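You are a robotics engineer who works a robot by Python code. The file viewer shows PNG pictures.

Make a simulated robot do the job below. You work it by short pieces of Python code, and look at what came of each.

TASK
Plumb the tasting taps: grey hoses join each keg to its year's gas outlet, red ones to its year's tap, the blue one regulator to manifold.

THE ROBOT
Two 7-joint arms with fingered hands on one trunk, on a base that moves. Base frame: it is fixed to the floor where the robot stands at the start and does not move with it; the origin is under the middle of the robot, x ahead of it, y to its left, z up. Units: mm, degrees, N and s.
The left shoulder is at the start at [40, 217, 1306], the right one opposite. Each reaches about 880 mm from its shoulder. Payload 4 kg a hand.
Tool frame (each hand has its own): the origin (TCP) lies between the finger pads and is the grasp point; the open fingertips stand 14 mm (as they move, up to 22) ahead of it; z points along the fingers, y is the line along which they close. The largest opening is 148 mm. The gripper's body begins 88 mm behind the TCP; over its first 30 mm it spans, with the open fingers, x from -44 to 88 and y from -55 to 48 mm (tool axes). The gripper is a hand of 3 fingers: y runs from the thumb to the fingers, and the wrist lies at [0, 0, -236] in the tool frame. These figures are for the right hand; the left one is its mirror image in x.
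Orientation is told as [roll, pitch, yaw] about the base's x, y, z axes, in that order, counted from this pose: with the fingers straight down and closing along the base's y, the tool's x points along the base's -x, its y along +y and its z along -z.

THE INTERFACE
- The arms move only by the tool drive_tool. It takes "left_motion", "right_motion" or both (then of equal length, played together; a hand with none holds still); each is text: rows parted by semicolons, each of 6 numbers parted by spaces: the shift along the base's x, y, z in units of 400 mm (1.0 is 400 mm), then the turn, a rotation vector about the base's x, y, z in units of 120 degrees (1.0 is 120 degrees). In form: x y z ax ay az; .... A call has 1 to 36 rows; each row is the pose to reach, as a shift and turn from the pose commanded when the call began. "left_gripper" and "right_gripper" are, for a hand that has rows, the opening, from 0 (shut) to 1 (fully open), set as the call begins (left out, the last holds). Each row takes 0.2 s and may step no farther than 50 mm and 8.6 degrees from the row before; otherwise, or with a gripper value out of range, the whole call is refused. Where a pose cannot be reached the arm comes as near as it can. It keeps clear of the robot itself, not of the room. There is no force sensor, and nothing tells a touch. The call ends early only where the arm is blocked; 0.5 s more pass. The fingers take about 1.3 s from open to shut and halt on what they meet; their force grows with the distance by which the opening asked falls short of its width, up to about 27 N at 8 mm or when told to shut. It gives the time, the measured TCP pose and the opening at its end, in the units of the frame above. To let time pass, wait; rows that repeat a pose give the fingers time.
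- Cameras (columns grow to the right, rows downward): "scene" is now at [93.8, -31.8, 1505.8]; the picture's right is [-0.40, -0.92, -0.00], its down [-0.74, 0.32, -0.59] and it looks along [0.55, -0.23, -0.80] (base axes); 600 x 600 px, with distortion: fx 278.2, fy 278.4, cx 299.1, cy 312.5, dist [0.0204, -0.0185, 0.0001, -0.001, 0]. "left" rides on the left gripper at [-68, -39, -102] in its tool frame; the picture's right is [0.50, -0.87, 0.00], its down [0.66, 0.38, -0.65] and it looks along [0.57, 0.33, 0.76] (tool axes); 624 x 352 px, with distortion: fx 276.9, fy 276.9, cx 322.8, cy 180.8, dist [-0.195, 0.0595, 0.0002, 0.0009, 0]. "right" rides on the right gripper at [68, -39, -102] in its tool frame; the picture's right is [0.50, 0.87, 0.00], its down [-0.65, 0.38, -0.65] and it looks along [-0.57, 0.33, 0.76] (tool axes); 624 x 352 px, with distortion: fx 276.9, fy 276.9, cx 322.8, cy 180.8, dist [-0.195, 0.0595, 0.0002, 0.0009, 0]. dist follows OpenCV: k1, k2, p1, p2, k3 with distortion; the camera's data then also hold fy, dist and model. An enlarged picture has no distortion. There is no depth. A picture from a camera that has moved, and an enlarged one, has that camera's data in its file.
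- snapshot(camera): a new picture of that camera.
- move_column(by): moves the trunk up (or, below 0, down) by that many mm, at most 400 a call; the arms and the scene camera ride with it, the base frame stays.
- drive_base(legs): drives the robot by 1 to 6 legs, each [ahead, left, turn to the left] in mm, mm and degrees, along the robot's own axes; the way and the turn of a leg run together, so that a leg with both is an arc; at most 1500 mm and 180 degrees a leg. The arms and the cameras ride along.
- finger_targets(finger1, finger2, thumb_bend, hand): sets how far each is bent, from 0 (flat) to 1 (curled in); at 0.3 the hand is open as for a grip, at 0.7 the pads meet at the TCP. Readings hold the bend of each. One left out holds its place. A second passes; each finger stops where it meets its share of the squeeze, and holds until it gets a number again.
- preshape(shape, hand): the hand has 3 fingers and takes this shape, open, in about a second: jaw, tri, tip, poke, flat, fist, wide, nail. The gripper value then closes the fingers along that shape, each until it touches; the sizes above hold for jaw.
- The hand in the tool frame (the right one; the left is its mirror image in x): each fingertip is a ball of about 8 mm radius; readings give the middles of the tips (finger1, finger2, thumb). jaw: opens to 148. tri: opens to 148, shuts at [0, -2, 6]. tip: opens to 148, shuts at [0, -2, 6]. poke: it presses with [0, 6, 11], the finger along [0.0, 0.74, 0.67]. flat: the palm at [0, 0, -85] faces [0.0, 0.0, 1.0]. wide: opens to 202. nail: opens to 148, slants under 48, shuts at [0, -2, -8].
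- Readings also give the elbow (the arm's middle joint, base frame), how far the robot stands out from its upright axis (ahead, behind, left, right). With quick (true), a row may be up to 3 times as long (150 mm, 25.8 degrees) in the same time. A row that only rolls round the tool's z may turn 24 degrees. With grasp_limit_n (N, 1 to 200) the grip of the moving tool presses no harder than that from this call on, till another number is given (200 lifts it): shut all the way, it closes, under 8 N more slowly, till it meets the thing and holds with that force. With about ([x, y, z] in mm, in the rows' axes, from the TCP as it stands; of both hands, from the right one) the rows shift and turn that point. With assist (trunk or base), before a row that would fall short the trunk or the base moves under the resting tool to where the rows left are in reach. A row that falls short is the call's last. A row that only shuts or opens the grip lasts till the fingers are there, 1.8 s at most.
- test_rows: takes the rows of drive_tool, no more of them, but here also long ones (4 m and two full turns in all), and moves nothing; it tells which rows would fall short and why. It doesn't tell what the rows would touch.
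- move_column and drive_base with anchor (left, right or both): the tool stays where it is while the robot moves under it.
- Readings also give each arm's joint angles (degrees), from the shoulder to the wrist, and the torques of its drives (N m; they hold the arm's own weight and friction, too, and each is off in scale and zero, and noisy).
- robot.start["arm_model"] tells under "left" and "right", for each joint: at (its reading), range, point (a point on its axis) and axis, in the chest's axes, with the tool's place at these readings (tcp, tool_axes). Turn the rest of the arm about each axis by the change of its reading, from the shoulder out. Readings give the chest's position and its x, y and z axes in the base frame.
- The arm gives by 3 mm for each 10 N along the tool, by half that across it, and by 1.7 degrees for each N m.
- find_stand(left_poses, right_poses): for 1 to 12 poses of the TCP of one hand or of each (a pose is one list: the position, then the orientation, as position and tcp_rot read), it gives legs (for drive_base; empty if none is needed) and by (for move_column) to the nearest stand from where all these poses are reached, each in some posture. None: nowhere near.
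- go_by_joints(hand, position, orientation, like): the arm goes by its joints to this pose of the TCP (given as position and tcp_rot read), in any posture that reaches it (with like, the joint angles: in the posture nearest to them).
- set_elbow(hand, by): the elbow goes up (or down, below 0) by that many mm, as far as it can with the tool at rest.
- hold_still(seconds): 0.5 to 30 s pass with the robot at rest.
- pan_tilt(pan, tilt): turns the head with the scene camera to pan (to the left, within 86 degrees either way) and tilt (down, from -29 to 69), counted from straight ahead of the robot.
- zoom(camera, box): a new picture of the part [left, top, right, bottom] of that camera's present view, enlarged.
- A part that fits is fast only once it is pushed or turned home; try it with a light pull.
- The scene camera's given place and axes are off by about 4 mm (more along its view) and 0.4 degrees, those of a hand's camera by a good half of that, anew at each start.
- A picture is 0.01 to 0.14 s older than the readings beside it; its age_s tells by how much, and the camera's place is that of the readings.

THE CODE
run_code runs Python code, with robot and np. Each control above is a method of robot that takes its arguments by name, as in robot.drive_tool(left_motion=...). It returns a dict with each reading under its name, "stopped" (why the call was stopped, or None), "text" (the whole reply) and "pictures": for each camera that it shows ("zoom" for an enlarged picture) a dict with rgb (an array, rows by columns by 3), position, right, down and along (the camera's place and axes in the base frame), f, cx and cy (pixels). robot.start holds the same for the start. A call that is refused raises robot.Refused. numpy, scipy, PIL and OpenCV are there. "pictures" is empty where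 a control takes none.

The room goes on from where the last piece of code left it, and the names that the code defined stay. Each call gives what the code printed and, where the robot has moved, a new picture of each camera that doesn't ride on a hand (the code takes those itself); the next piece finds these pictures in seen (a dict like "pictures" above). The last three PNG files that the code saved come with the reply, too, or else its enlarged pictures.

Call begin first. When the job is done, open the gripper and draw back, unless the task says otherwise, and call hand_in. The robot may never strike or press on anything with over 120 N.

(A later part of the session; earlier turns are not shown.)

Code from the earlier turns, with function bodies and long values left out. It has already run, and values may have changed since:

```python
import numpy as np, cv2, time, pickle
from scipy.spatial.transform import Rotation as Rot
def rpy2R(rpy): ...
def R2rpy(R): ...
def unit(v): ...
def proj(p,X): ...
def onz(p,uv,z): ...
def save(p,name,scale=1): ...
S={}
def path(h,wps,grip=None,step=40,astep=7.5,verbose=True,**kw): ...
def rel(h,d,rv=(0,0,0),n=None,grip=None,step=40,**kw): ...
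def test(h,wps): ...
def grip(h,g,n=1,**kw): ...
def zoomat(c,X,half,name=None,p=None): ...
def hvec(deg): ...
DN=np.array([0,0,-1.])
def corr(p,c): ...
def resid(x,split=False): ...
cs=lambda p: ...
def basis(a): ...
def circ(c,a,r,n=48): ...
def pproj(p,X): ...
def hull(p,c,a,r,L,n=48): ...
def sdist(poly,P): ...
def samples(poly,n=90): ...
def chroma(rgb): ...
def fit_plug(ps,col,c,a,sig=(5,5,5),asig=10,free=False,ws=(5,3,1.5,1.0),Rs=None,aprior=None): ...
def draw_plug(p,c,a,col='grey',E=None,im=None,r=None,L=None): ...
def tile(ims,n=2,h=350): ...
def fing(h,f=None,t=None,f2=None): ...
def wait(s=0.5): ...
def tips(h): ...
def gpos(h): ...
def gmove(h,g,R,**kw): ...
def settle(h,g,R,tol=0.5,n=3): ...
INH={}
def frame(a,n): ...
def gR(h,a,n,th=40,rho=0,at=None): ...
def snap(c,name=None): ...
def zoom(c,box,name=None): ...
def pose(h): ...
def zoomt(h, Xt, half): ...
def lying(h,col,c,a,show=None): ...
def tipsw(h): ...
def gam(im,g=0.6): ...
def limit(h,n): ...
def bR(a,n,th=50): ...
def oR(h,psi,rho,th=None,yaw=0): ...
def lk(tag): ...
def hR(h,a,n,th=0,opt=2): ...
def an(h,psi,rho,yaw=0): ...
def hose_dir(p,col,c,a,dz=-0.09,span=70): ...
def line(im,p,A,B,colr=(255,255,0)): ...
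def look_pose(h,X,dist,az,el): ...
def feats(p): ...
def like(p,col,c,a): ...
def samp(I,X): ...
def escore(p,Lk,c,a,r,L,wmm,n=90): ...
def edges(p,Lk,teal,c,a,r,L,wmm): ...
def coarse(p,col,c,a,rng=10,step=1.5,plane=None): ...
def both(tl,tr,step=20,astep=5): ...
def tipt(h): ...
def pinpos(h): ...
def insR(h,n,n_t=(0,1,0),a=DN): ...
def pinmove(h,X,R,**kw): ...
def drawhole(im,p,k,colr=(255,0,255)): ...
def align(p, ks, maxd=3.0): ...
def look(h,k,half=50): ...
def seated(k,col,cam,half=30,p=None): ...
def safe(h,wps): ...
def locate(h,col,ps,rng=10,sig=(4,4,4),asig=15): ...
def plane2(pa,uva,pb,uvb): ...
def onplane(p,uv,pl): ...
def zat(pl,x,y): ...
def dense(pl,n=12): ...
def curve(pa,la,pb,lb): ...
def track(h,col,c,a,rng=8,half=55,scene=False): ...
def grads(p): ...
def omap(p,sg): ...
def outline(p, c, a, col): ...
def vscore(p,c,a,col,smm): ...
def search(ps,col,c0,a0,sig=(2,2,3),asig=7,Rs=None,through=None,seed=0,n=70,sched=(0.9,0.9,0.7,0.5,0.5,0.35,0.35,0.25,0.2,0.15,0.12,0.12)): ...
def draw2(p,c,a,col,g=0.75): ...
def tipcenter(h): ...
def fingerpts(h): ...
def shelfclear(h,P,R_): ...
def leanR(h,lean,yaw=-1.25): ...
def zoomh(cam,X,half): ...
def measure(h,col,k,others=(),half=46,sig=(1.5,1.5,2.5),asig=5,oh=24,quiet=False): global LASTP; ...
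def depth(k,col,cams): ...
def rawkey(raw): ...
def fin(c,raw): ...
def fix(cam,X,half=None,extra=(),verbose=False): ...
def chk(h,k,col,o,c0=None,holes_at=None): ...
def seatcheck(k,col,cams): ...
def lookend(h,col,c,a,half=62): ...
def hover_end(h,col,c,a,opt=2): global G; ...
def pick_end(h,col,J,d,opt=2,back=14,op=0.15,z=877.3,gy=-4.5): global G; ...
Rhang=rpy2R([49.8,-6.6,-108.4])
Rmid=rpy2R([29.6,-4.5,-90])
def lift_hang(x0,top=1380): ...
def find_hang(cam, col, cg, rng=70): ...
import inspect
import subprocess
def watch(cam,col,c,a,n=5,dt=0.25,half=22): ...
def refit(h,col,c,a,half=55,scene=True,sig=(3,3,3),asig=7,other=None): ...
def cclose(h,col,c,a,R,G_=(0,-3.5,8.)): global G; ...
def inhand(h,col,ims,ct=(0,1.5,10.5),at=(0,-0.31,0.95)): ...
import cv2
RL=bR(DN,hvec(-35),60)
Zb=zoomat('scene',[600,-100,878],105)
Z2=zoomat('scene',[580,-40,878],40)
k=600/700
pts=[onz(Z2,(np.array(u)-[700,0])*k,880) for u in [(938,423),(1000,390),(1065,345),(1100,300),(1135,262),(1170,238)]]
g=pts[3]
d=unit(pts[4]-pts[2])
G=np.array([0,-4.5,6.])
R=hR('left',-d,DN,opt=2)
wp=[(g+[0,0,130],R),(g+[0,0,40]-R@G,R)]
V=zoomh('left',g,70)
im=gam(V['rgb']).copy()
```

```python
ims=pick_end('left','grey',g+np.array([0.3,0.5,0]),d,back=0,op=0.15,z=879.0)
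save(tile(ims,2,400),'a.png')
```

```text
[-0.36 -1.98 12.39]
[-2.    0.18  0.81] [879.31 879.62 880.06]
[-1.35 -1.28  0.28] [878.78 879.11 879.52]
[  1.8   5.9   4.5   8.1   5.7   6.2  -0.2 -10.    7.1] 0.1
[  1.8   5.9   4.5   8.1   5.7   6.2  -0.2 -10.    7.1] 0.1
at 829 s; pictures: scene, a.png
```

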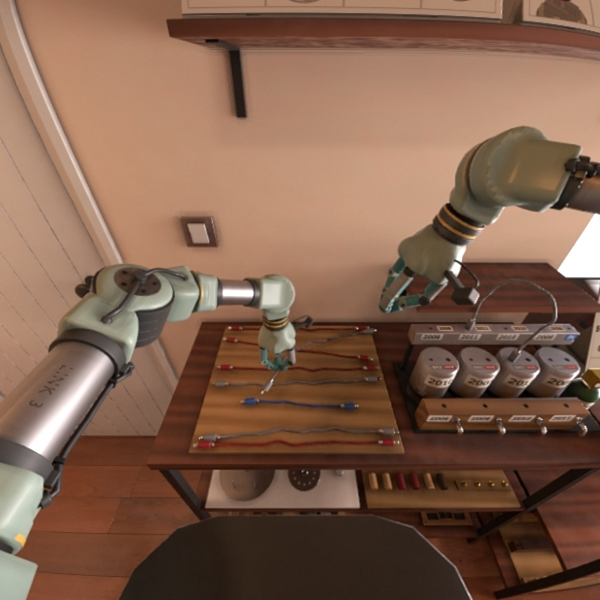

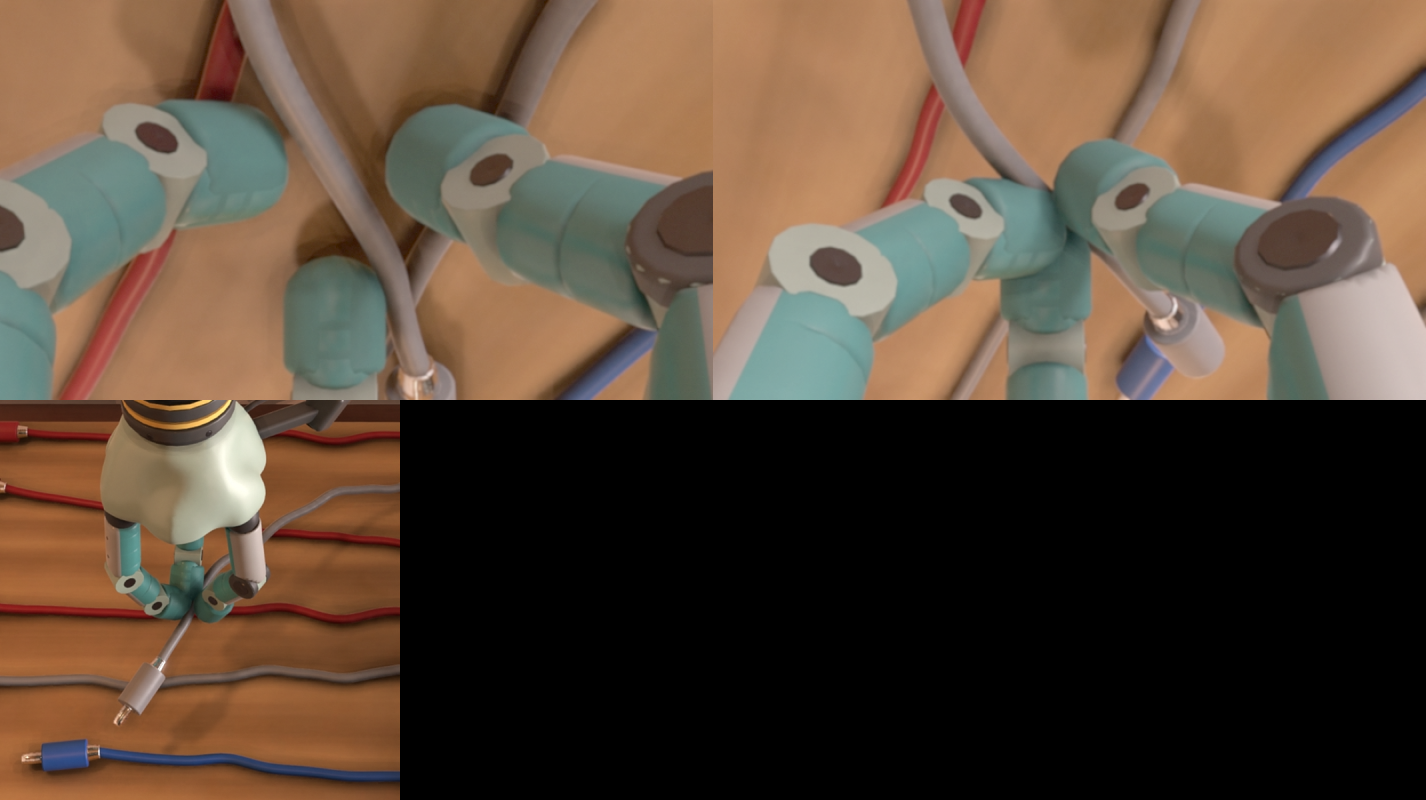

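```python
Rv_=pose('left')[1]; p=pose('left')[0]
wp=[(np.array([610,-75,1000.]),rpy2R([0,0,-48])),(np.array([615,-110,1120.]),rpy2R([10,0,-70])),(np.array([570,-115,1225.]),rpy2R([22,0,-85])),(np.array([520,-100,1290.]),Rmid),(np.array([500,-90,1340]),Rhang)]
print(R2rpy(Rmid)); safe('left',wp)
rel('right',[-60,-90,-40],n=5)
path('left',wp[:2],step=14,astep=4); wait(0.5); print(tips('left').ravel()); i1=zoomat('scene',[620,-150,1000],110)['rgb']
path('left',wp[2:],step=12,astep=4); wait(3); print(tips('left').ravel())
save(tile([i1,zoomat('scene',[520,-150,1180],130)['rgb']],2,600),'a.png')
```

```text
[ 29.6  -4.5 -90. ]
left at [ 615.  -112.3 1117.6] rpy [ 10.1  -0.2 -69.9] err [ 0.  -2.3 -2.4] 0.2 gap 0.1
[  0.4   4.5   2.3   8.2   4.6   5.2  -0.2 -10.    7.1]
left at [ 499.4  -89.3 1341.1] rpy [  49.6   -6.4 -108.3] err [-0.6  0.7  1.1] 0.3 gap 0.1
[  1.3   4.9   3.    8.2   4.6   5.2  -0.2 -10.    7.1]
at 845 s; pictures: scene, a.png
```

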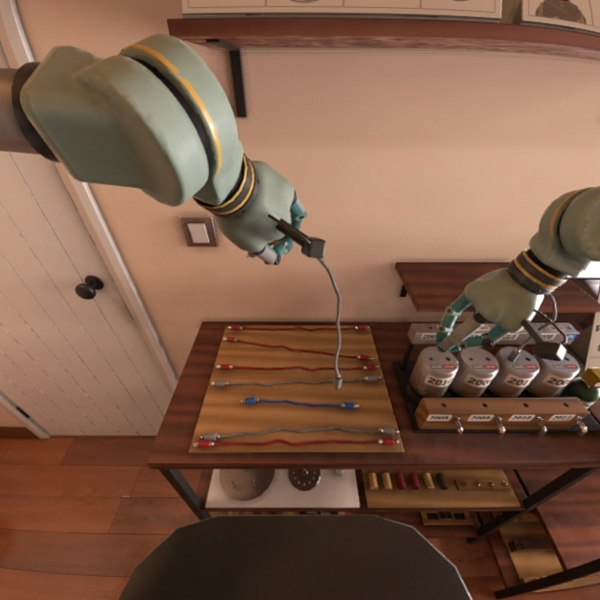

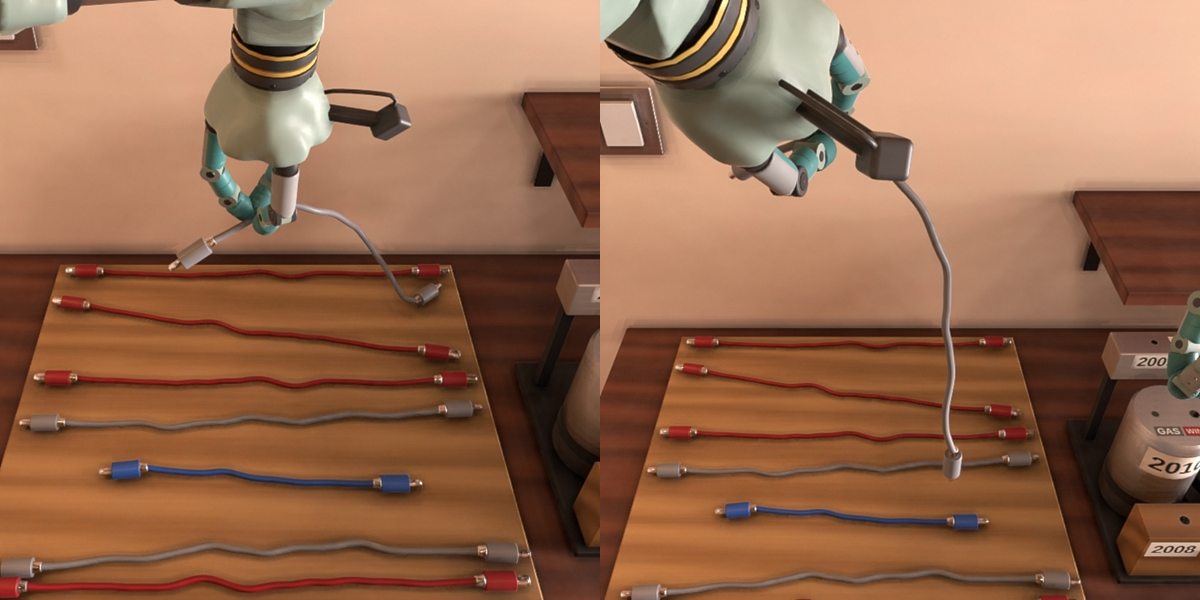

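```python
rel('left',[40,0,0],n=8)
Rview=bR(DN,hvec(30),62); wp=[(np.array([405,-340,1125.]),Rview)]; safe('right',wp); path('right',wp,grip=0.36,step=25); wait(12)
import time
def locate(cam,col,cg,rng=45,a=DN):
    Zs=zoomat('scene',cg,45); V=zoomh(cam,cg,75); t0=time.time()
    B=basis(unit(cg-Zs['position']))
    c1=coarse(Zs,col,cg,a,rng,2.5); d=unit(c1-Zs['position']); best=[]
    for t in np.arange(-80,81,2.0):
        X=c1+t*d
        try: best.append((vscore(V,X,a,col,1.5),t))
        except Exception as e: pass
    t=max(best)[1]; c,a,sc=search([Zs,V],col,c1+t*d,a,sig=(3,3,3),asig=12)
    print('located',c,a,[float(s) for s in sc],'t',t,time.time()-t0)
    return c,a,[draw2(Zs,c,a,col),draw2(V,c,a,col)],min(sc)
c,a,ims,s=locate('right','grey',np.array([520,-185,1030.])); save(tile(ims,2,450),'a.png')
```

```text
right at [ 407.7 -339.7 1124.9] rpy [ 28.   -0.1 -59.9] err [ 2.7  0.3 -0.1] 0.1 gap 53.8
located [ 527.34 -195.86 1023.59] [-0.03 -0.02 -1.  ] [44.9, 43.5] t 8.0 6.426936149597168
at 866 s; pictures: scene, a.png
```

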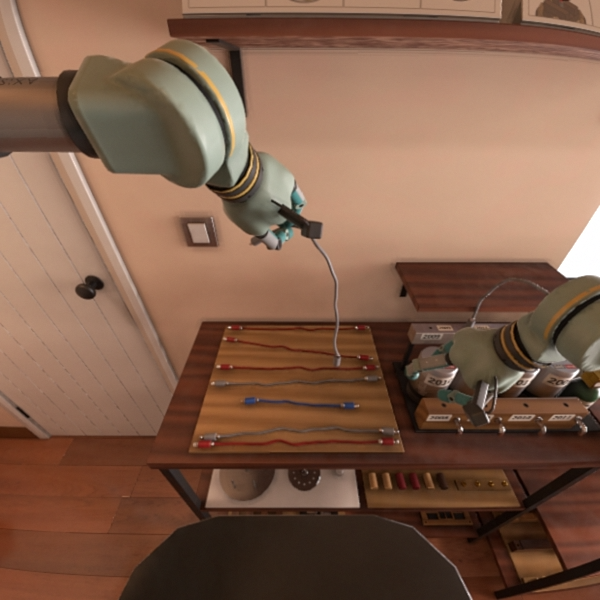

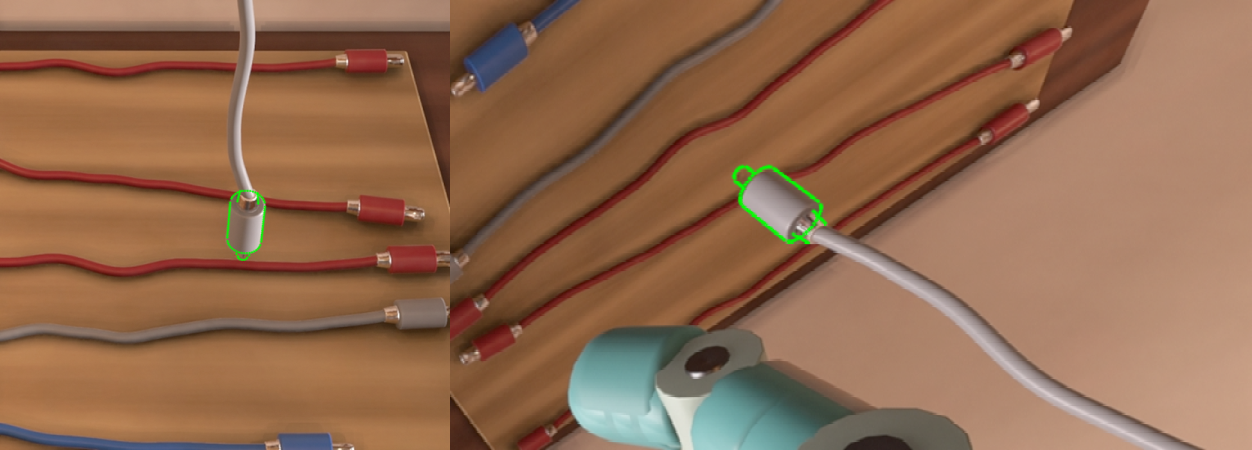

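```python
h='right'; G=np.array([0,-0.5,6.]); n=hvec(30); R=bR(DN,n,58)
g=c-a*26
wp=[(g-75*n+[0,0,15]-R@G,R),(g-30*n-R@G,R)]; safe(h,wp); path(h,wp,grip=0.33,step=20); wait(3)
c,a,im,s=refit(h,'grey',c,a,half=60,scene=False); ims=list(im)
gmove(h,c-a*26,R,step=8,verbose=False); wait(3)
c,a,im,s=refit(h,'grey',c,a,half=60,scene=False); ims+=im
print('err',c-a*26-gpos(h))
save(tile(ims),'a.png')
```

```text
right at [ 497.8 -209.8 1053.3] rpy [ 31.6   0.3 -60.1] err [-1.97  1.96 -1.63] 0.5 gap 48.6
plug [ 525.3  -194.65 1023.69] [-0.06  0.   -1.  ] [48.0] tool [-0.45 11.99 40.79] [ 0.03 -0.57  0.82]
plug [ 523.89 -193.38 1023.32] [-0.05  0.01 -1.  ] [55.7] tool [  3.03 -16.79  28.57] [ 0.04 -0.56  0.83]
err [-1.73  1.4  -1.81]
at 876 s; pictures: scene, a.png
```

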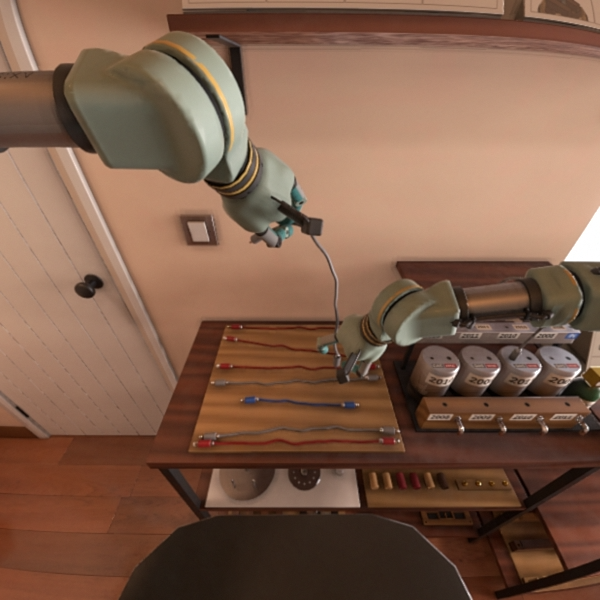

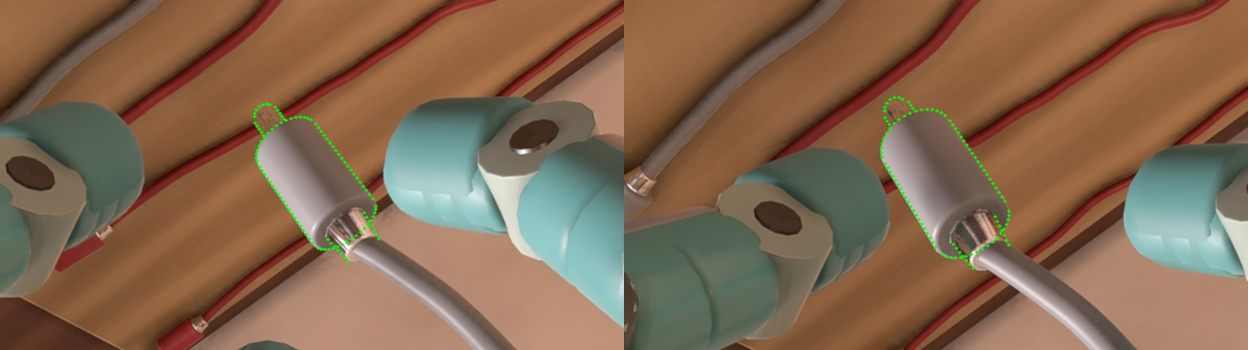

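```python
rel(h,[-1.5,1.2,-1.5],n=2); wait(2)
ims=[]
def look(h,col,ct,at,ims,half=60,sig=(3,3,3),asig=10):
    ct=np.array(ct,float); at=unit(at)
    V=zoomt(h,ct-5*at,half); P,R_=V['tcp']
    c,a,sc=search([V],col,P+R_@ct,R_@at,sig=sig,asig=asig)
    print('tool',R_.T@(c-P),R_.T@a,float(sc[0]),'tips',tips(h).ravel(),S[h+'_bend']); ims.append(draw2(V,c,a,col))
    return R_.T@(c-P),R_.T@a
ct,at=(0,-14,28),(0,-0.55,0.84)
for f_,t_ in ((0.64,0.62),(0.675,0.675),(0.70,0.70)):
    fing(h,f_,t_); wait(1); ct,at=look(h,'grey',ct,at,ims)
ims.append(zoomat('scene',gpos(h),30)['rgb'])
save(tile(ims),'a.png')
```

```text
tool [  2.06 -16.74  27.11] [ 0.03 -0.56  0.83] 43.0 tips [ 17.    8.3   6.2 -17.5  10.3   5.8   0.  -22.7   5.8] [0.64, 0.64, 0.62]
tool [ -1.89 -13.6   26.33] [-0.07 -0.68  0.73] 35.5 tips [ 12.2   6.    6.5 -12.6   7.1   5.4  -0.3 -14.2   6.3] [0.67, 0.67, 0.67]
tool [  0.09 -14.91  28.53] [ 0.01 -0.67  0.74] 38.7 tips [  8.7   5.1   7.3 -10.4   4.9   7.3  -0.3  -7.7   5.5] [0.68, 0.68, 0.7]
at 886 s; pictures: scene, a.png
```

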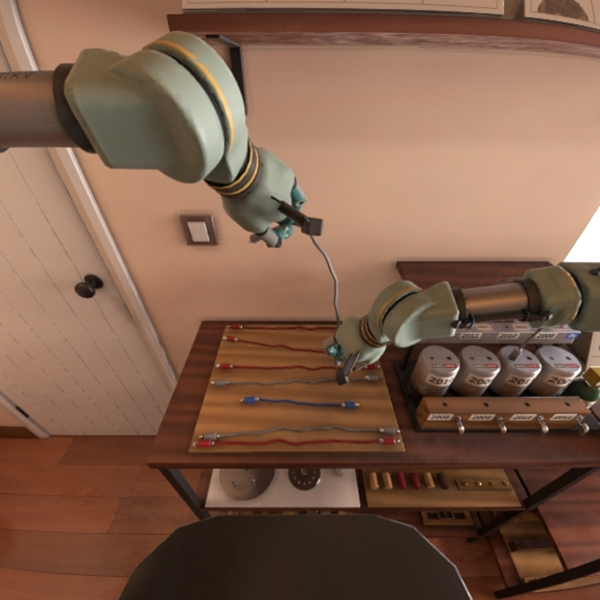

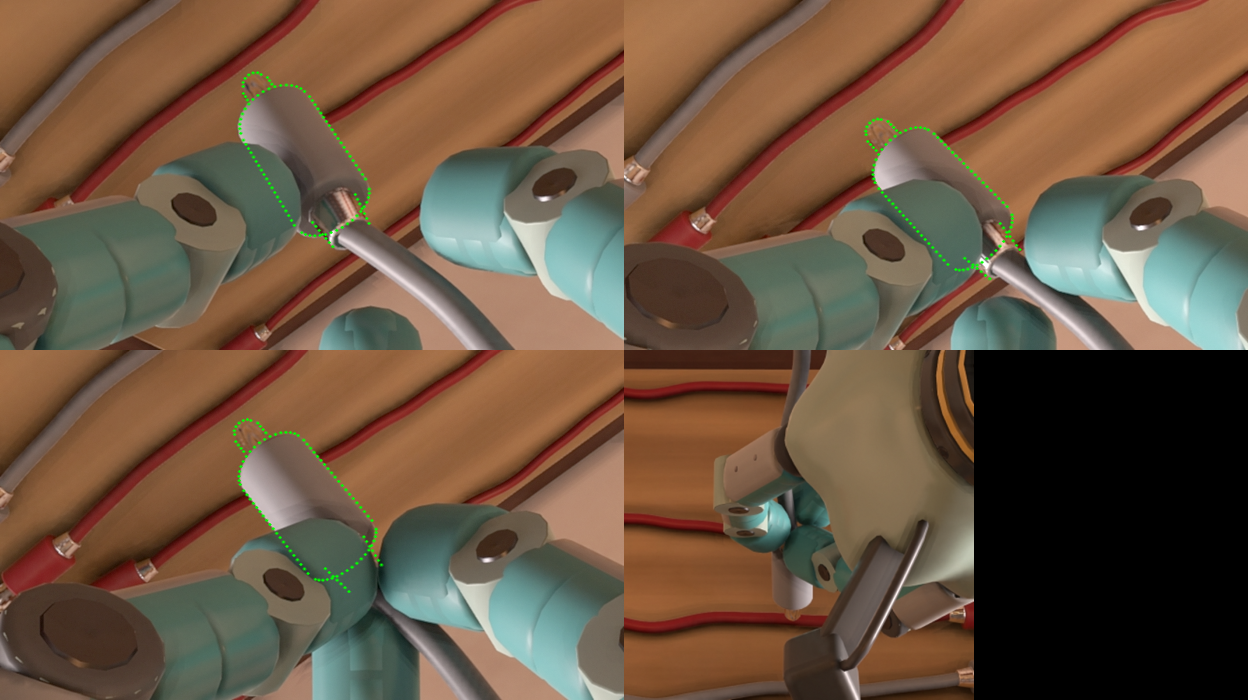

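```python
fing(h,0.62,0.60); wait(2)
ims=[]; ct,at=look(h,'grey',(0,-14,28),(0,-0.55,0.84),[])
P,R_=pose(h); want=np.array([0,-6.5,6.]); cur=ct-26*at; print(cur)
rel(h,R_@(cur-want),n=4); wait(3)
ct,at=look(h,'grey',ct-(cur-want),at,ims)
for f_,t_ in ((0.71,None),(None,0.665),(None,0.70)):
    fing(h,f_,t_); wait(1); ct,at=look(h,'grey',ct,at,ims)
save(tile(ims),'a.png')
```

```text
tool [  4.76 -16.22  30.66] [-0.22 -0.27  0.94] 34.5 tips [ 19.5  12.5   6.  -20.3  10.9   5.5  -0.4 -26.2   6. ] [0.62, 0.62, 0.6]
[10.52 -9.26  6.28]
tool [ -7.6  -13.94  27.74] [-0.25 -0.4   0.88] 28.7 tips [ 19.5  12.5   6.  -20.3  10.9   5.5  -0.4 -26.2   6. ] [0.62, 0.62, 0.6]
tool [ -4.94 -16.94  30.38] [-0.24 -0.35  0.91] 23.2 tips [  9.6   3.5   5.7  -9.9   3.9   6.8  -0.4 -26.2   6. ] [0.69, 0.69, 0.6]
tool [ -2.15 -15.79  30.6 ] [-0.02 -0.52  0.85] 36.7 tips [  9.6   3.5   5.7  -8.4   3.5   6.9   0.4 -13.9   4.9] [0.69, 0.68, 0.66]
tool [  0.01 -11.18  31.14] [-0.11 -0.26  0.96] 35.3 tips [  8.9   5.2   6.6 -10.    5.1   7.   -0.9  -9.9   6.8] [0.68, 0.68, 0.7]
at 903 s; pictures: scene, a.png
```

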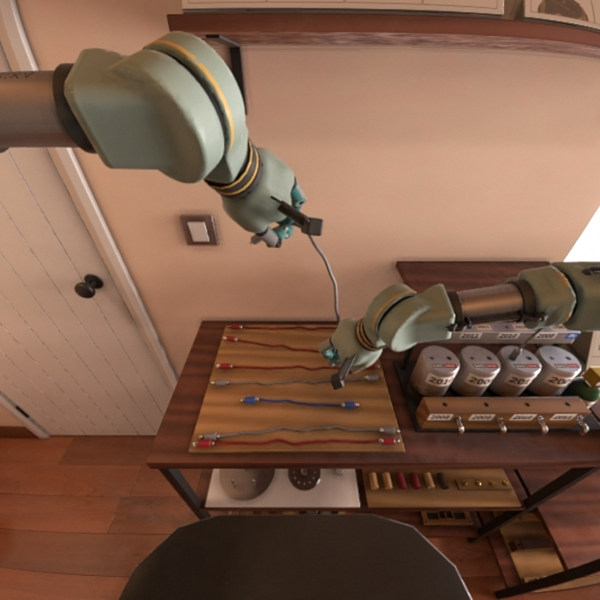

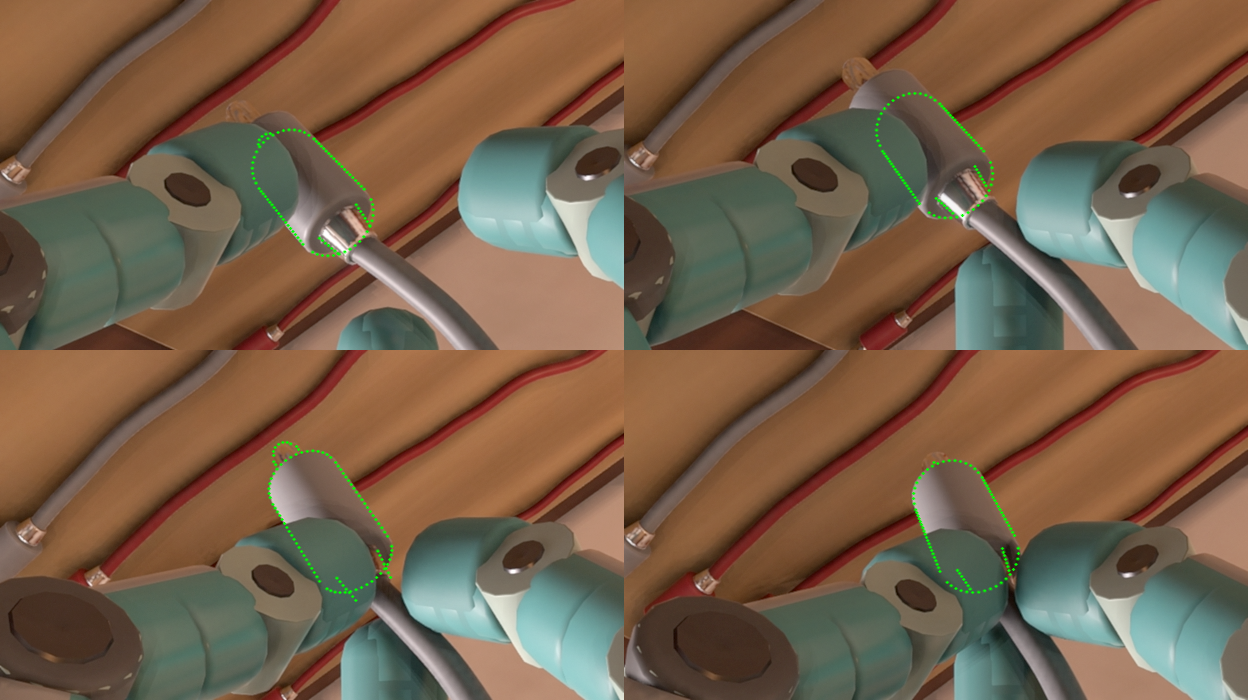

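```python
INH[h]=(ct,at); ims=[]
Rr=bR(DN,hvec(70),70); Pr=np.array([500,-270,1210.])
safe('right',[(Pr,Rr)])
p0,R0r=pose('right'); Rh=Rot.from_rotvec(0.45*Rot.from_matrix(Rr@R0r.T).as_rotvec()).as_matrix()@R0r
both((np.array([505,-70,1270.]),Rmid),(p0+(Pr-p0)*0.45,Rh),step=14,astep=4); wait(1)
ct,at=look(h,'grey',ct,at,ims)
both((np.array([510,-70,1130.]),rpy2R([0,0,-90])),(Pr,Rr),step=14,astep=4); wait(1)
ct,at=look(h,'grey',ct,at,ims)
ims.append(zoomat('scene',[500,-170,1200],130)['rgb']); ims.append(zoomat('scene',gpos(h),35)['rgb']); save(tile(ims,2,400),'a.png')
```

```text
left at [ 503.3  -69.2 1270. ] err [-1.7  0.8  0. ] 0.3 q [ 130.   20. -106.  110.  120.  -85.  115.] elbow [ 317.  216. 1515.]
right at [ 508.3 -225.7 1123.1] err [-0.87 -1.17 -1.35] 0.2 q [ 110.   43. -108.  117.  105.  -65.   44.] elbow [ 302. -548. 1380.]
tool [ 2.3  -9.93 31.19] [-0.04 -0.21  0.98] 35.8 tips [  9.1   4.4   6.2 -10.    5.1   7.   -0.4  -9.6   6.8] [0.69, 0.68, 0.7]
left at [ 510.2  -70.  1130.9] err [0.2 0.  0.9] 0.6 q [ 112.   15. -110.   90.  138.  -91.   97.] elbow [ 381.  177. 1421.]
right at [ 498.9 -269.4 1209.7] err [-1.1  0.6 -0.3] 0.4 q [ 117.   46. -104.  104.  140.  -86.    9.] elbow [ 278. -555. 1418.]
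<string>:24: RuntimeWarning: invalid value encountered in sqrt
tool [  3.98 -12.23  33.93] [-0.21 -0.05  0.98] 41.3 tips [  9.1   4.4   6.2 -10.    4.1   7.2  -0.5  -9.    5.9] [0.69, 0.68, 0.7]
at 910 s; pictures: scene, a.png
```

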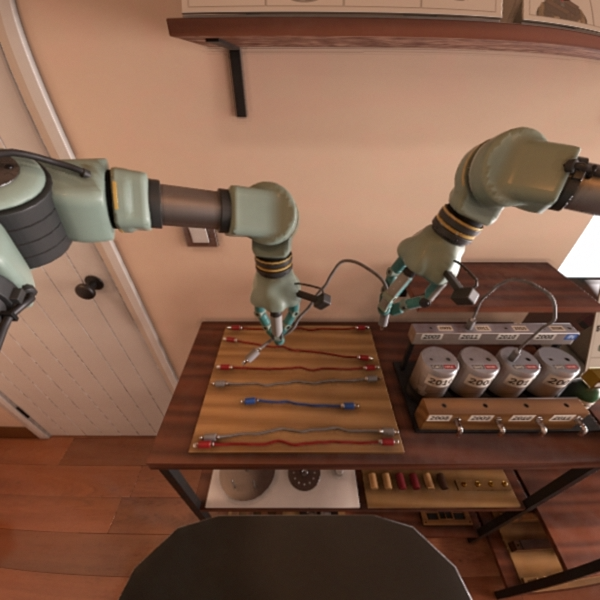

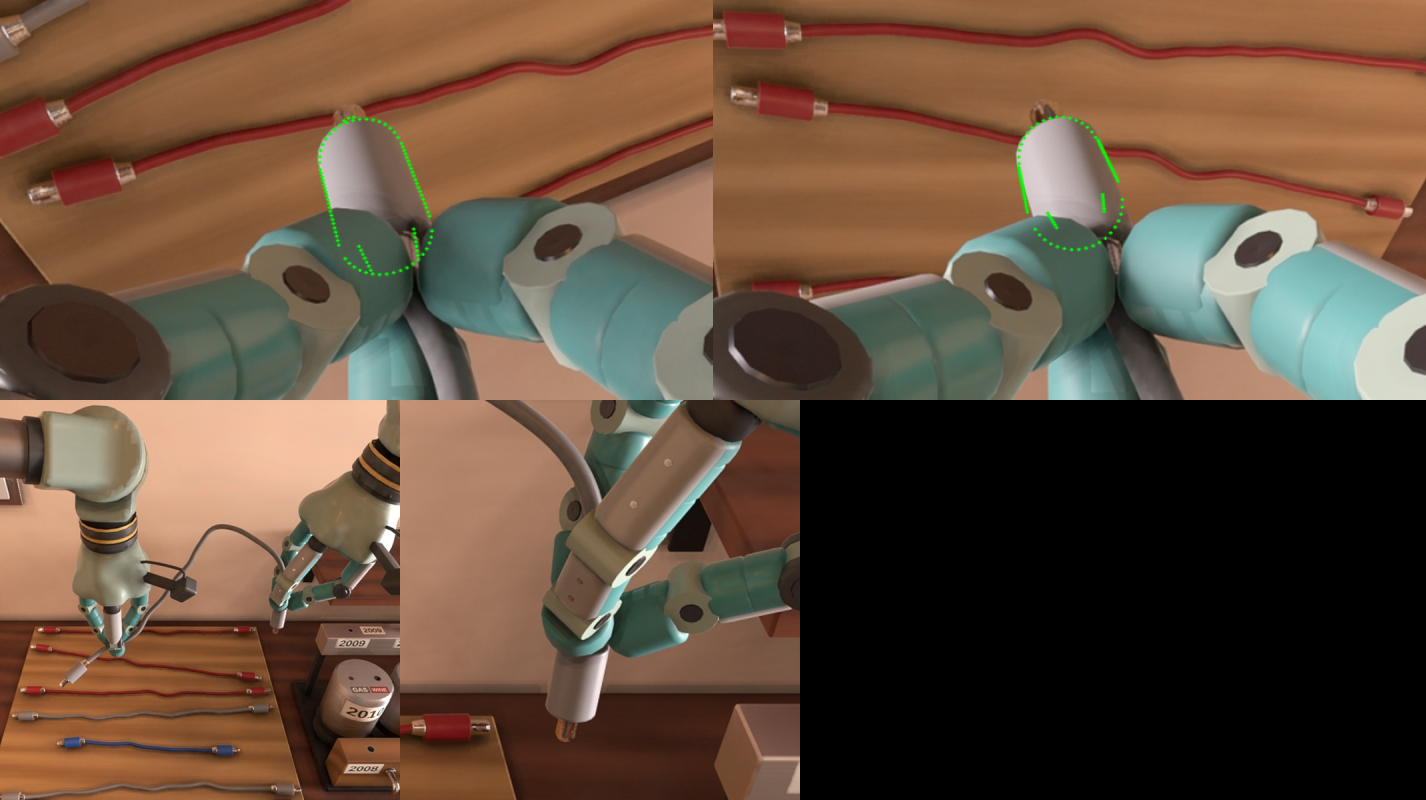

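```python
both((np.array([505,-70,1270.]),Rmid),(p0+(Pr-p0)*0.45,Rh),step=14,astep=4)
both((np.array([540,-90,1340.]),Rhang),(p0+[3,0,4],R0r),step=14,astep=4); wait(1)
ims=[]
def look2(h,col,ct,at,ims,half=60,sig=(3,3,3),asig=10,others=('scene',)):
    ct=np.array(ct,float); at=unit(at)
    V=zoomt(h,ct-5*at,half); P,R_=V['tcp']; ps=[V]+[zoomh(o,P+R_@ct,22 if o=='scene' else 30) for o in others]
    c,a,sc=search(ps,col,P+R_@ct,R_@at,sig=sig,asig=asig)
    print('tool',R_.T@(c-P),R_.T@a,'world a',a,[float(s) for s in sc],'tips',tips(h).ravel()); ims+= [draw2(p,c,a,col) for p in ps]
    return R_.T@(c-P),R_.T@a
fing(h,None,0.655); wait(0.5)
rel(h,[0,0,38],n=8); wait(2)
ct,at=look2(h,'grey',np.array([0,-11,31])+38*np.array([0,-0.53,0.85]),(0,-0.53,0.85),ims,sig=(5,5,6))
save(tile(ims,2,400),'a.png')
```

```text
left at [ 505.2  -68.3 1270.4] err [0.2 1.7 0.4] 0.3 q [ 130.   21. -106.  111.  120.  -85.  115.] elbow [ 318.  215. 1518.]
right at [ 507.7 -223.9 1124.9] err [-1.47  0.63  0.45] 0.3 q [ 110.   42. -109.  116.  106.  -65.   44.] elbow [ 308. -544. 1385.]
left at [ 540.1  -88.3 1340.3] err [0.1 1.7 0.3] 0.3 q [126.  28. -96. 115.  98. -78. 104.] elbow [ 317.  263. 1488.]
right at [ 518.9 -185.6 1057.4] err [-0.78  1.72 -1.06] 0.5 q [ 102.   35. -112.  121.   77.  -65.   84.] elbow [ 341. -507. 1348.]
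tool [  6.44 -32.28  66.41] [-0.07 -0.41  0.91] world a [ 0.15  0.   -0.99] [-18.9, 2.4] tips [  9.1   4.4   6.2 -10.3   4.3   6.4   0.5 -17.3   5.1]
at 922 s; pictures: scene, a.png
```

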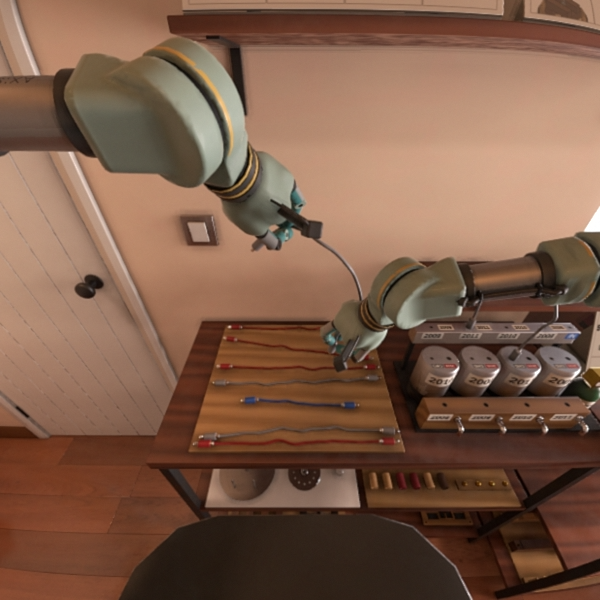

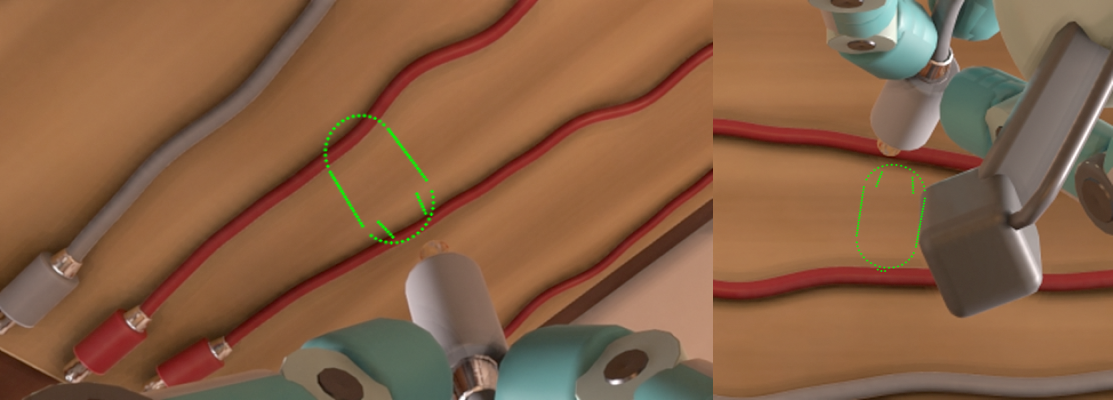

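```python
rel(h,[0,0,-36],n=6); grip(h,0.33,3); wait(0.5)
P,R_=pose(h); rel(h,-70*hvec(30)+np.array([0,0,25]),n=7); wait(10)
c,a,ims,s=locate('right','grey',np.array([525,-194,1024.]),rng=25)
save(tile(ims,2,450),'a.png')
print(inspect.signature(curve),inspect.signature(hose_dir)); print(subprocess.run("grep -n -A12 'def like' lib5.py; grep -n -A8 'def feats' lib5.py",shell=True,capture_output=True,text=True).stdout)
```

```text
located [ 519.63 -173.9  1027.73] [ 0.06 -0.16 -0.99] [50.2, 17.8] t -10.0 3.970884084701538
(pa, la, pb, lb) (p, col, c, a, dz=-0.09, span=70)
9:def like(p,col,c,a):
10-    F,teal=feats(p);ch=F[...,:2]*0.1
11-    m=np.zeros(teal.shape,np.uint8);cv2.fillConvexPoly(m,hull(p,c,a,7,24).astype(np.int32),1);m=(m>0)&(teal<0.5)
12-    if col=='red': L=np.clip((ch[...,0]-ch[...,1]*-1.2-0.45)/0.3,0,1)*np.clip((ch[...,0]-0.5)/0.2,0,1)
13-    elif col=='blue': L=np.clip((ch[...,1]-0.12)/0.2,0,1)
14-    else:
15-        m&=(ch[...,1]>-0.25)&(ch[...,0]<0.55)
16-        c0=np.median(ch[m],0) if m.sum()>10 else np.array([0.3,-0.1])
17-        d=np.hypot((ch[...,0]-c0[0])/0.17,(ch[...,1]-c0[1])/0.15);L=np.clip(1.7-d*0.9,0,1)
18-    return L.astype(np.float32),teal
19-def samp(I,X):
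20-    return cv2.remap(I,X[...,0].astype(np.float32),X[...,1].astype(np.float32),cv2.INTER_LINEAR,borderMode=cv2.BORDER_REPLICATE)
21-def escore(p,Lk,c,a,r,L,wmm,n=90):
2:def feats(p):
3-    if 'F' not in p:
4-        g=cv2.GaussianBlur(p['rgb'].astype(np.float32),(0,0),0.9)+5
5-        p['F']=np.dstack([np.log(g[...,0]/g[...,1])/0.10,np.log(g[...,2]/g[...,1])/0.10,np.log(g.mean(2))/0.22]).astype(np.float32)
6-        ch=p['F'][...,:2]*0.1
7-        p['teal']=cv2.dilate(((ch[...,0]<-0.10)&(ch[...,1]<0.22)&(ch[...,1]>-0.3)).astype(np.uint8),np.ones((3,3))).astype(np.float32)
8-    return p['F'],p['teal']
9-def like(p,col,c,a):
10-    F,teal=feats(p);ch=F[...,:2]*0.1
at 939 s; pictures: scene, a.png
```

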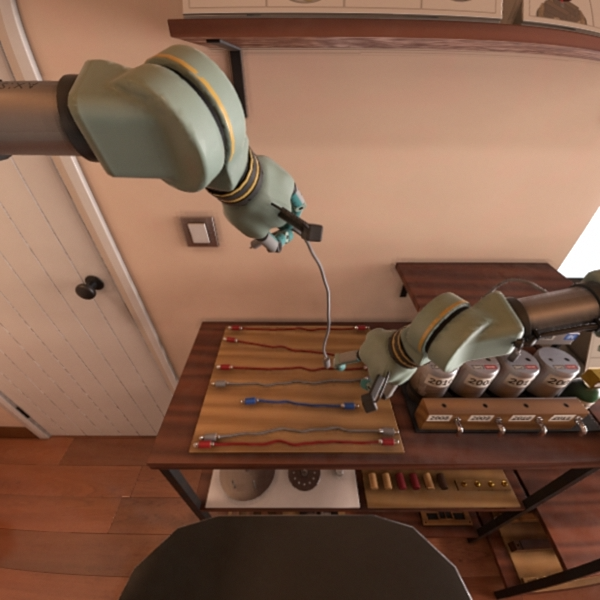

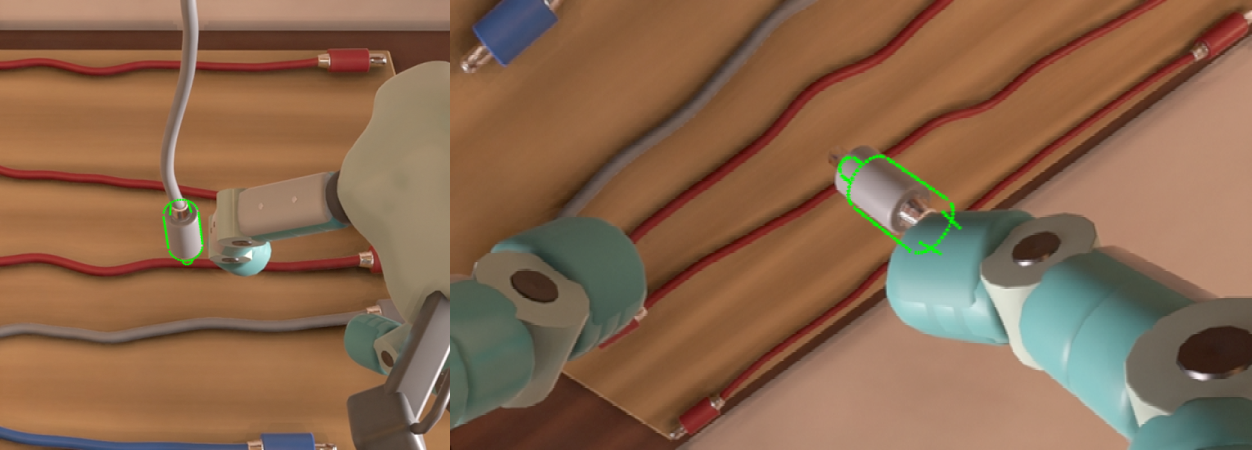

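```python
HR={'grey':3.0,'red':3.0,'blue':3.0}
def tubescore(p,Lk,A,B_,r=3.0,n=9):
    # A,B_: (m,3) segment ends
    F,teal=feats(p); t=np.linspace(0,1,n)[None,:,None]; X=A[:,None]+(B_-A)[:,None]*t
    v=X-p['position']; d=(B_-A)[:,None]; s=np.cross(np.broadcast_to(d,v.shape),v); s/=np.linalg.norm(s,axis=-1,keepdims=True)
    def sm(I,o):
        uv=pproj(p,(X+o*s).reshape(-1,3)).reshape(len(A),n,2); return samp(I,uv)
    w=1.0; sc=0
    for sg in (1,-1):
        fi=sm(F,sg*(r-w)); fo=sm(F,sg*(r+w)); e=np.minimum(np.linalg.norm(fi-fo,axis=-1),3)/3
        tl=sm(teal,sg*(r-w)); sc=sc+(1-tl)*(0.5*e+0.5*(sm(Lk,sg*r*0.4)-0.6*sm(Lk,sg*(r+1.5))))
    return sc.mean(1)/2
def trace(ps,col,c,a,L=50,seg=9.,r=None):
    # follow the hose from the collar upward; returns points and scores
    r=r or HR[col]; Lks=[like(p,col,c,a)[0] for p in ps]; pts=[c-a*(12.7+8)]; d=-a; scs=[]
    beams=[(0,pts,d)]
    n=int(np.ceil((L+12-8)/seg))
    for i in range(n):
        new=[]
        for s0,pp,d in beams:
            e1,e2=basis(d)[:2] if abs(basis(d)[0]@d)<0.1 and abs(basis(d)[1]@d)<0.1 else basis(d)[1:]
            g=np.radians(np.arange(-30,31,5.)); U,W=[x.ravel() for x in np.meshgrid(g,g)]
            D=d+np.tan(U)[:,None]*e1+np.tan(W)[:,None]*e2; D/=np.linalg.norm(D,axis=1,keepdims=True)
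            A=np.tile(pp[-1],(len(D),1)); B_=A+seg*D
            sc=sum(tubescore(p,Lk,A,B_,r) for p,Lk in zip(ps,Lks))-0.35*(U*U+W*W)
            for j in np.argsort(-sc)[:6]: new.append((s0+sc[j],pp+[B_[j]],D[j]))
        new.sort(key=lambda x:-x[0]); beams=new[:10]
    pts=np.array(beams[0][1]); return pts,beams[0][0]/n
def along(pts,L):
    s=np.r_[8,8+np.cumsum(np.linalg.norm(np.diff(pts,axis=0),axis=1))]
    f=lambda q:np.array([np.interp(q,s,pts[:,i]) for i in range(3)])
    return f(L),unit(f(L-9)-f(L+9))
def drawpts(im,p,pts):
    im=np.ascontiguousarray(im)
    for X in pts: cv2.circle(im,tuple(int(round(x)) for x in proj(p,X)),2,(255,255,0),-1)
    return im
n=hvec(30); R=bR(DN,n,58); G=np.array([0,-6,6.])
c=np.array([526,-176,1021.]); g=c+[0,3,62]
wp=[(g-55*n-R@G,R)]; safe(h,wp); path(h,wp,grip=0.5,step=15); wait(4)
Zs=zoomat('scene',c+[0,0,35],32); V=zoomh(h,c+[0,0,35],90)
c,a,sc=search([Zs,V],'grey',c,unit([0.05,-0.1,-1]),sig=(4,4,4),asig=12); print(c,a,sc)
pts,s=trace([Zs,V],'grey',c,a); print(pts,s,along(pts,50))
save(tile([drawpts(draw2(p,c,a,'grey'),p,pts) for p in (Zs,V)],2,500),'a.png')
```

```text
right at [ 480.3 -201.1 1091.9] rpy [ 32.2  -0.1 -60.2] err [ 0.28 -1.55  0.63] 0.3 gap 73.6
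[ 530.57 -173.96 1014.54] [ 0.05 -0.15 -0.99] [np.float64(46.2), np.float64(43.5)]
[[ 529.61 -170.82 1034.98]
 [ 529.97 -168.69 1043.72]
 [ 529.55 -165.81 1052.23]
 [ 525.49 -165.33 1060.25]
 [ 520.68 -165.56 1067.85]
 [ 515.23 -165.82 1075.01]
 [ 509.83 -166.86 1082.13]] 1.3784942492688381 (array([ 517.04, -165.73, 1072.62]), array([ 0.59,  0.06, -0.8 ]))
at 944 s; pictures: scene, a.png
```

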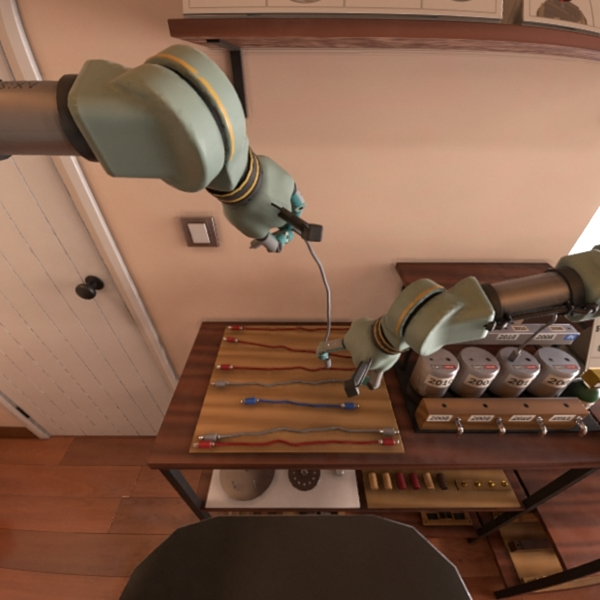

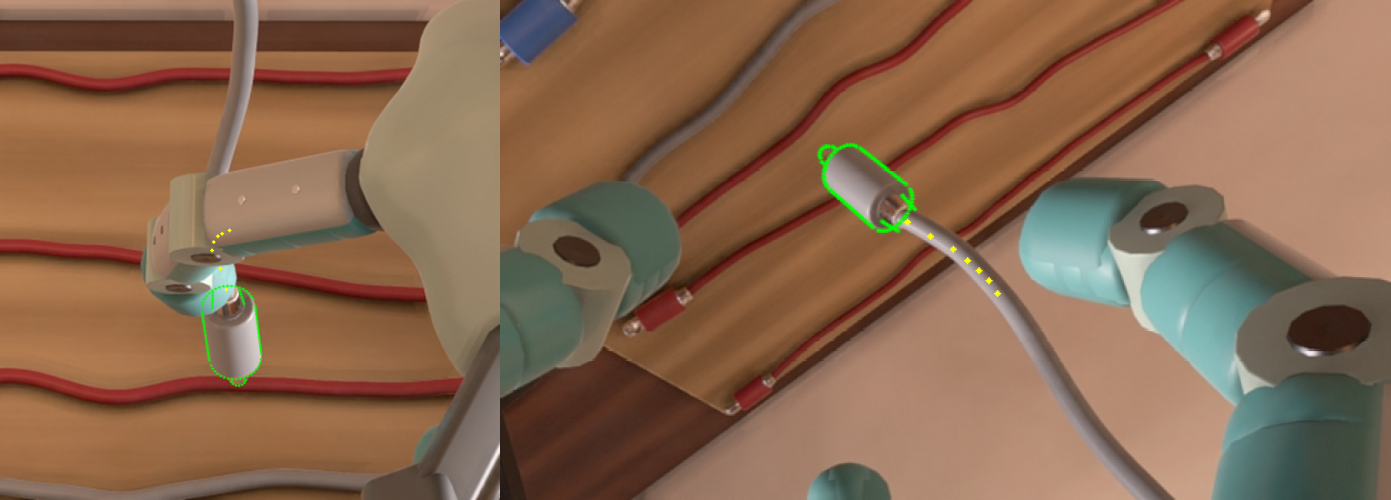

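```python
wp=[(np.array([425,-300,1125.]),Rview)]; safe(h,wp); path(h,wp,grip=0.5,step=20); wait(5)
def locate2(cam,col,c,a,L=50):
    Zs=zoomat('scene',c+[0,0,35],32); V=zoomh(cam,c+[0,0,35],62)
    c,a,sc=search([Zs,V],col,c,a,sig=(3,3,3),asig=10)
    pts,s=trace([Zs,V],col,c,a,L); print('plug',c,a,[float(x) for x in sc],'trace %.2f'%s,(pts-c).round(1).tolist())
    return c,a,pts,[drawpts(draw2(p,c,a,col),p,pts) for p in (Zs,V)]
c,a,pts,ims=locate2(h,'grey',c,a); print(along(pts,50))
save(tile(ims,2,500),'a.png')
```

```text
right at [ 421.8 -300.1 1123.1] rpy [ 28.   -0.1 -60.1] err [-3.2 -0.1 -1.9] 0.1 gap 73.6
plug [ 534.38 -175.36 1010.21] [ 0.02 -0.17 -0.99] [53.2, 47.5] trace 1.92 [[-0.4, 3.5, 20.4], [0.2, 6.6, 28.8], [0.7, 9.6, 37.3], [0.6, 10.4, 46.3], [-0.4, 10.4, 55.2], [-2.2, 10.3, 64.0], [-3.9, 10.3, 72.9]]
(array([ 532.8 , -165.02, 1071.3 ]), array([ 0.18,  0.  , -0.98]))
at 951 s; pictures: scene, a.png
```

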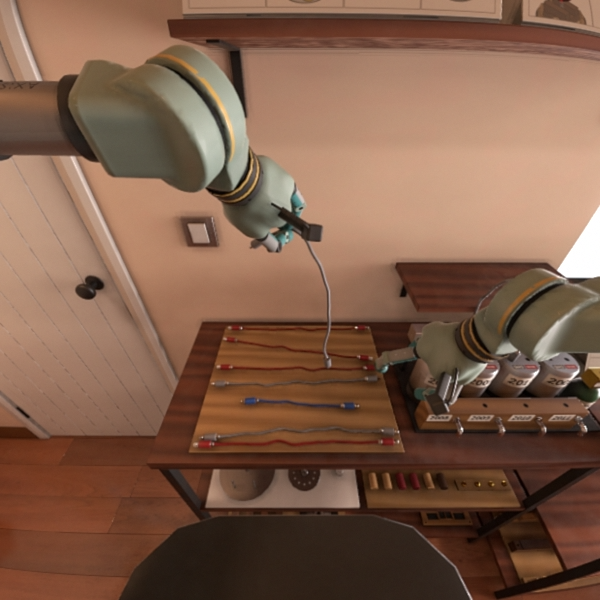

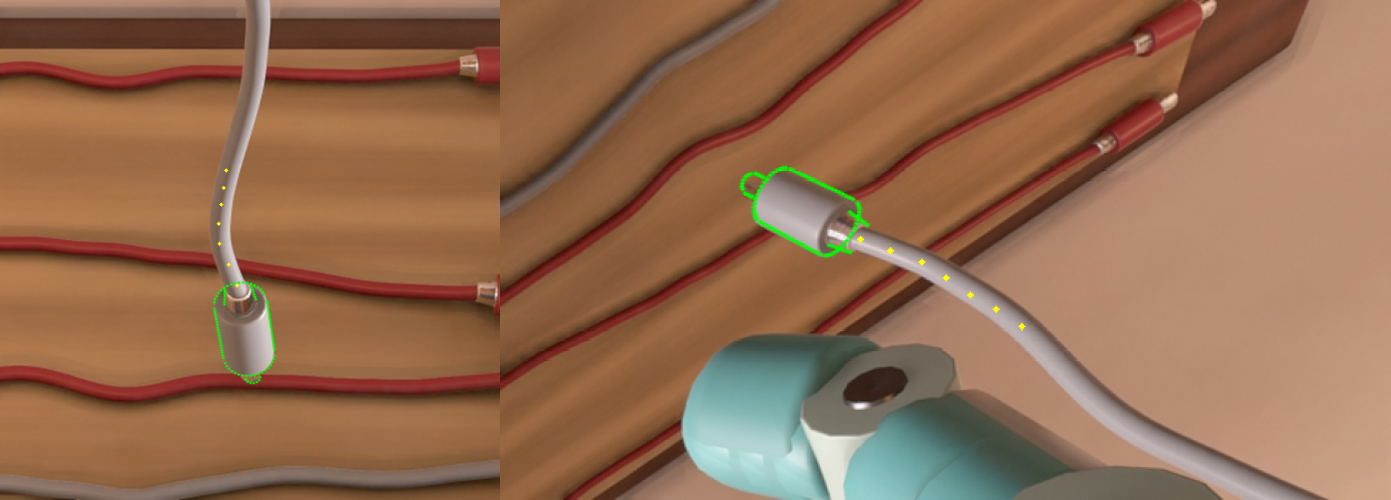

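```python
print(S['left_position'],tips('left').ravel())
save(tile([gam(zoomt('left',[0,0,10],80)['rgb']),zoomat('scene',pose('left')[0],50)['rgb']],2,450),'a.png')
```

```text
[538.4, -89.6, 1340.0] [  2.1   4.5   3.5   8.2   4.6   5.2  -0.2 -10.    7.1]
at 951 s; pictures: a.png
```

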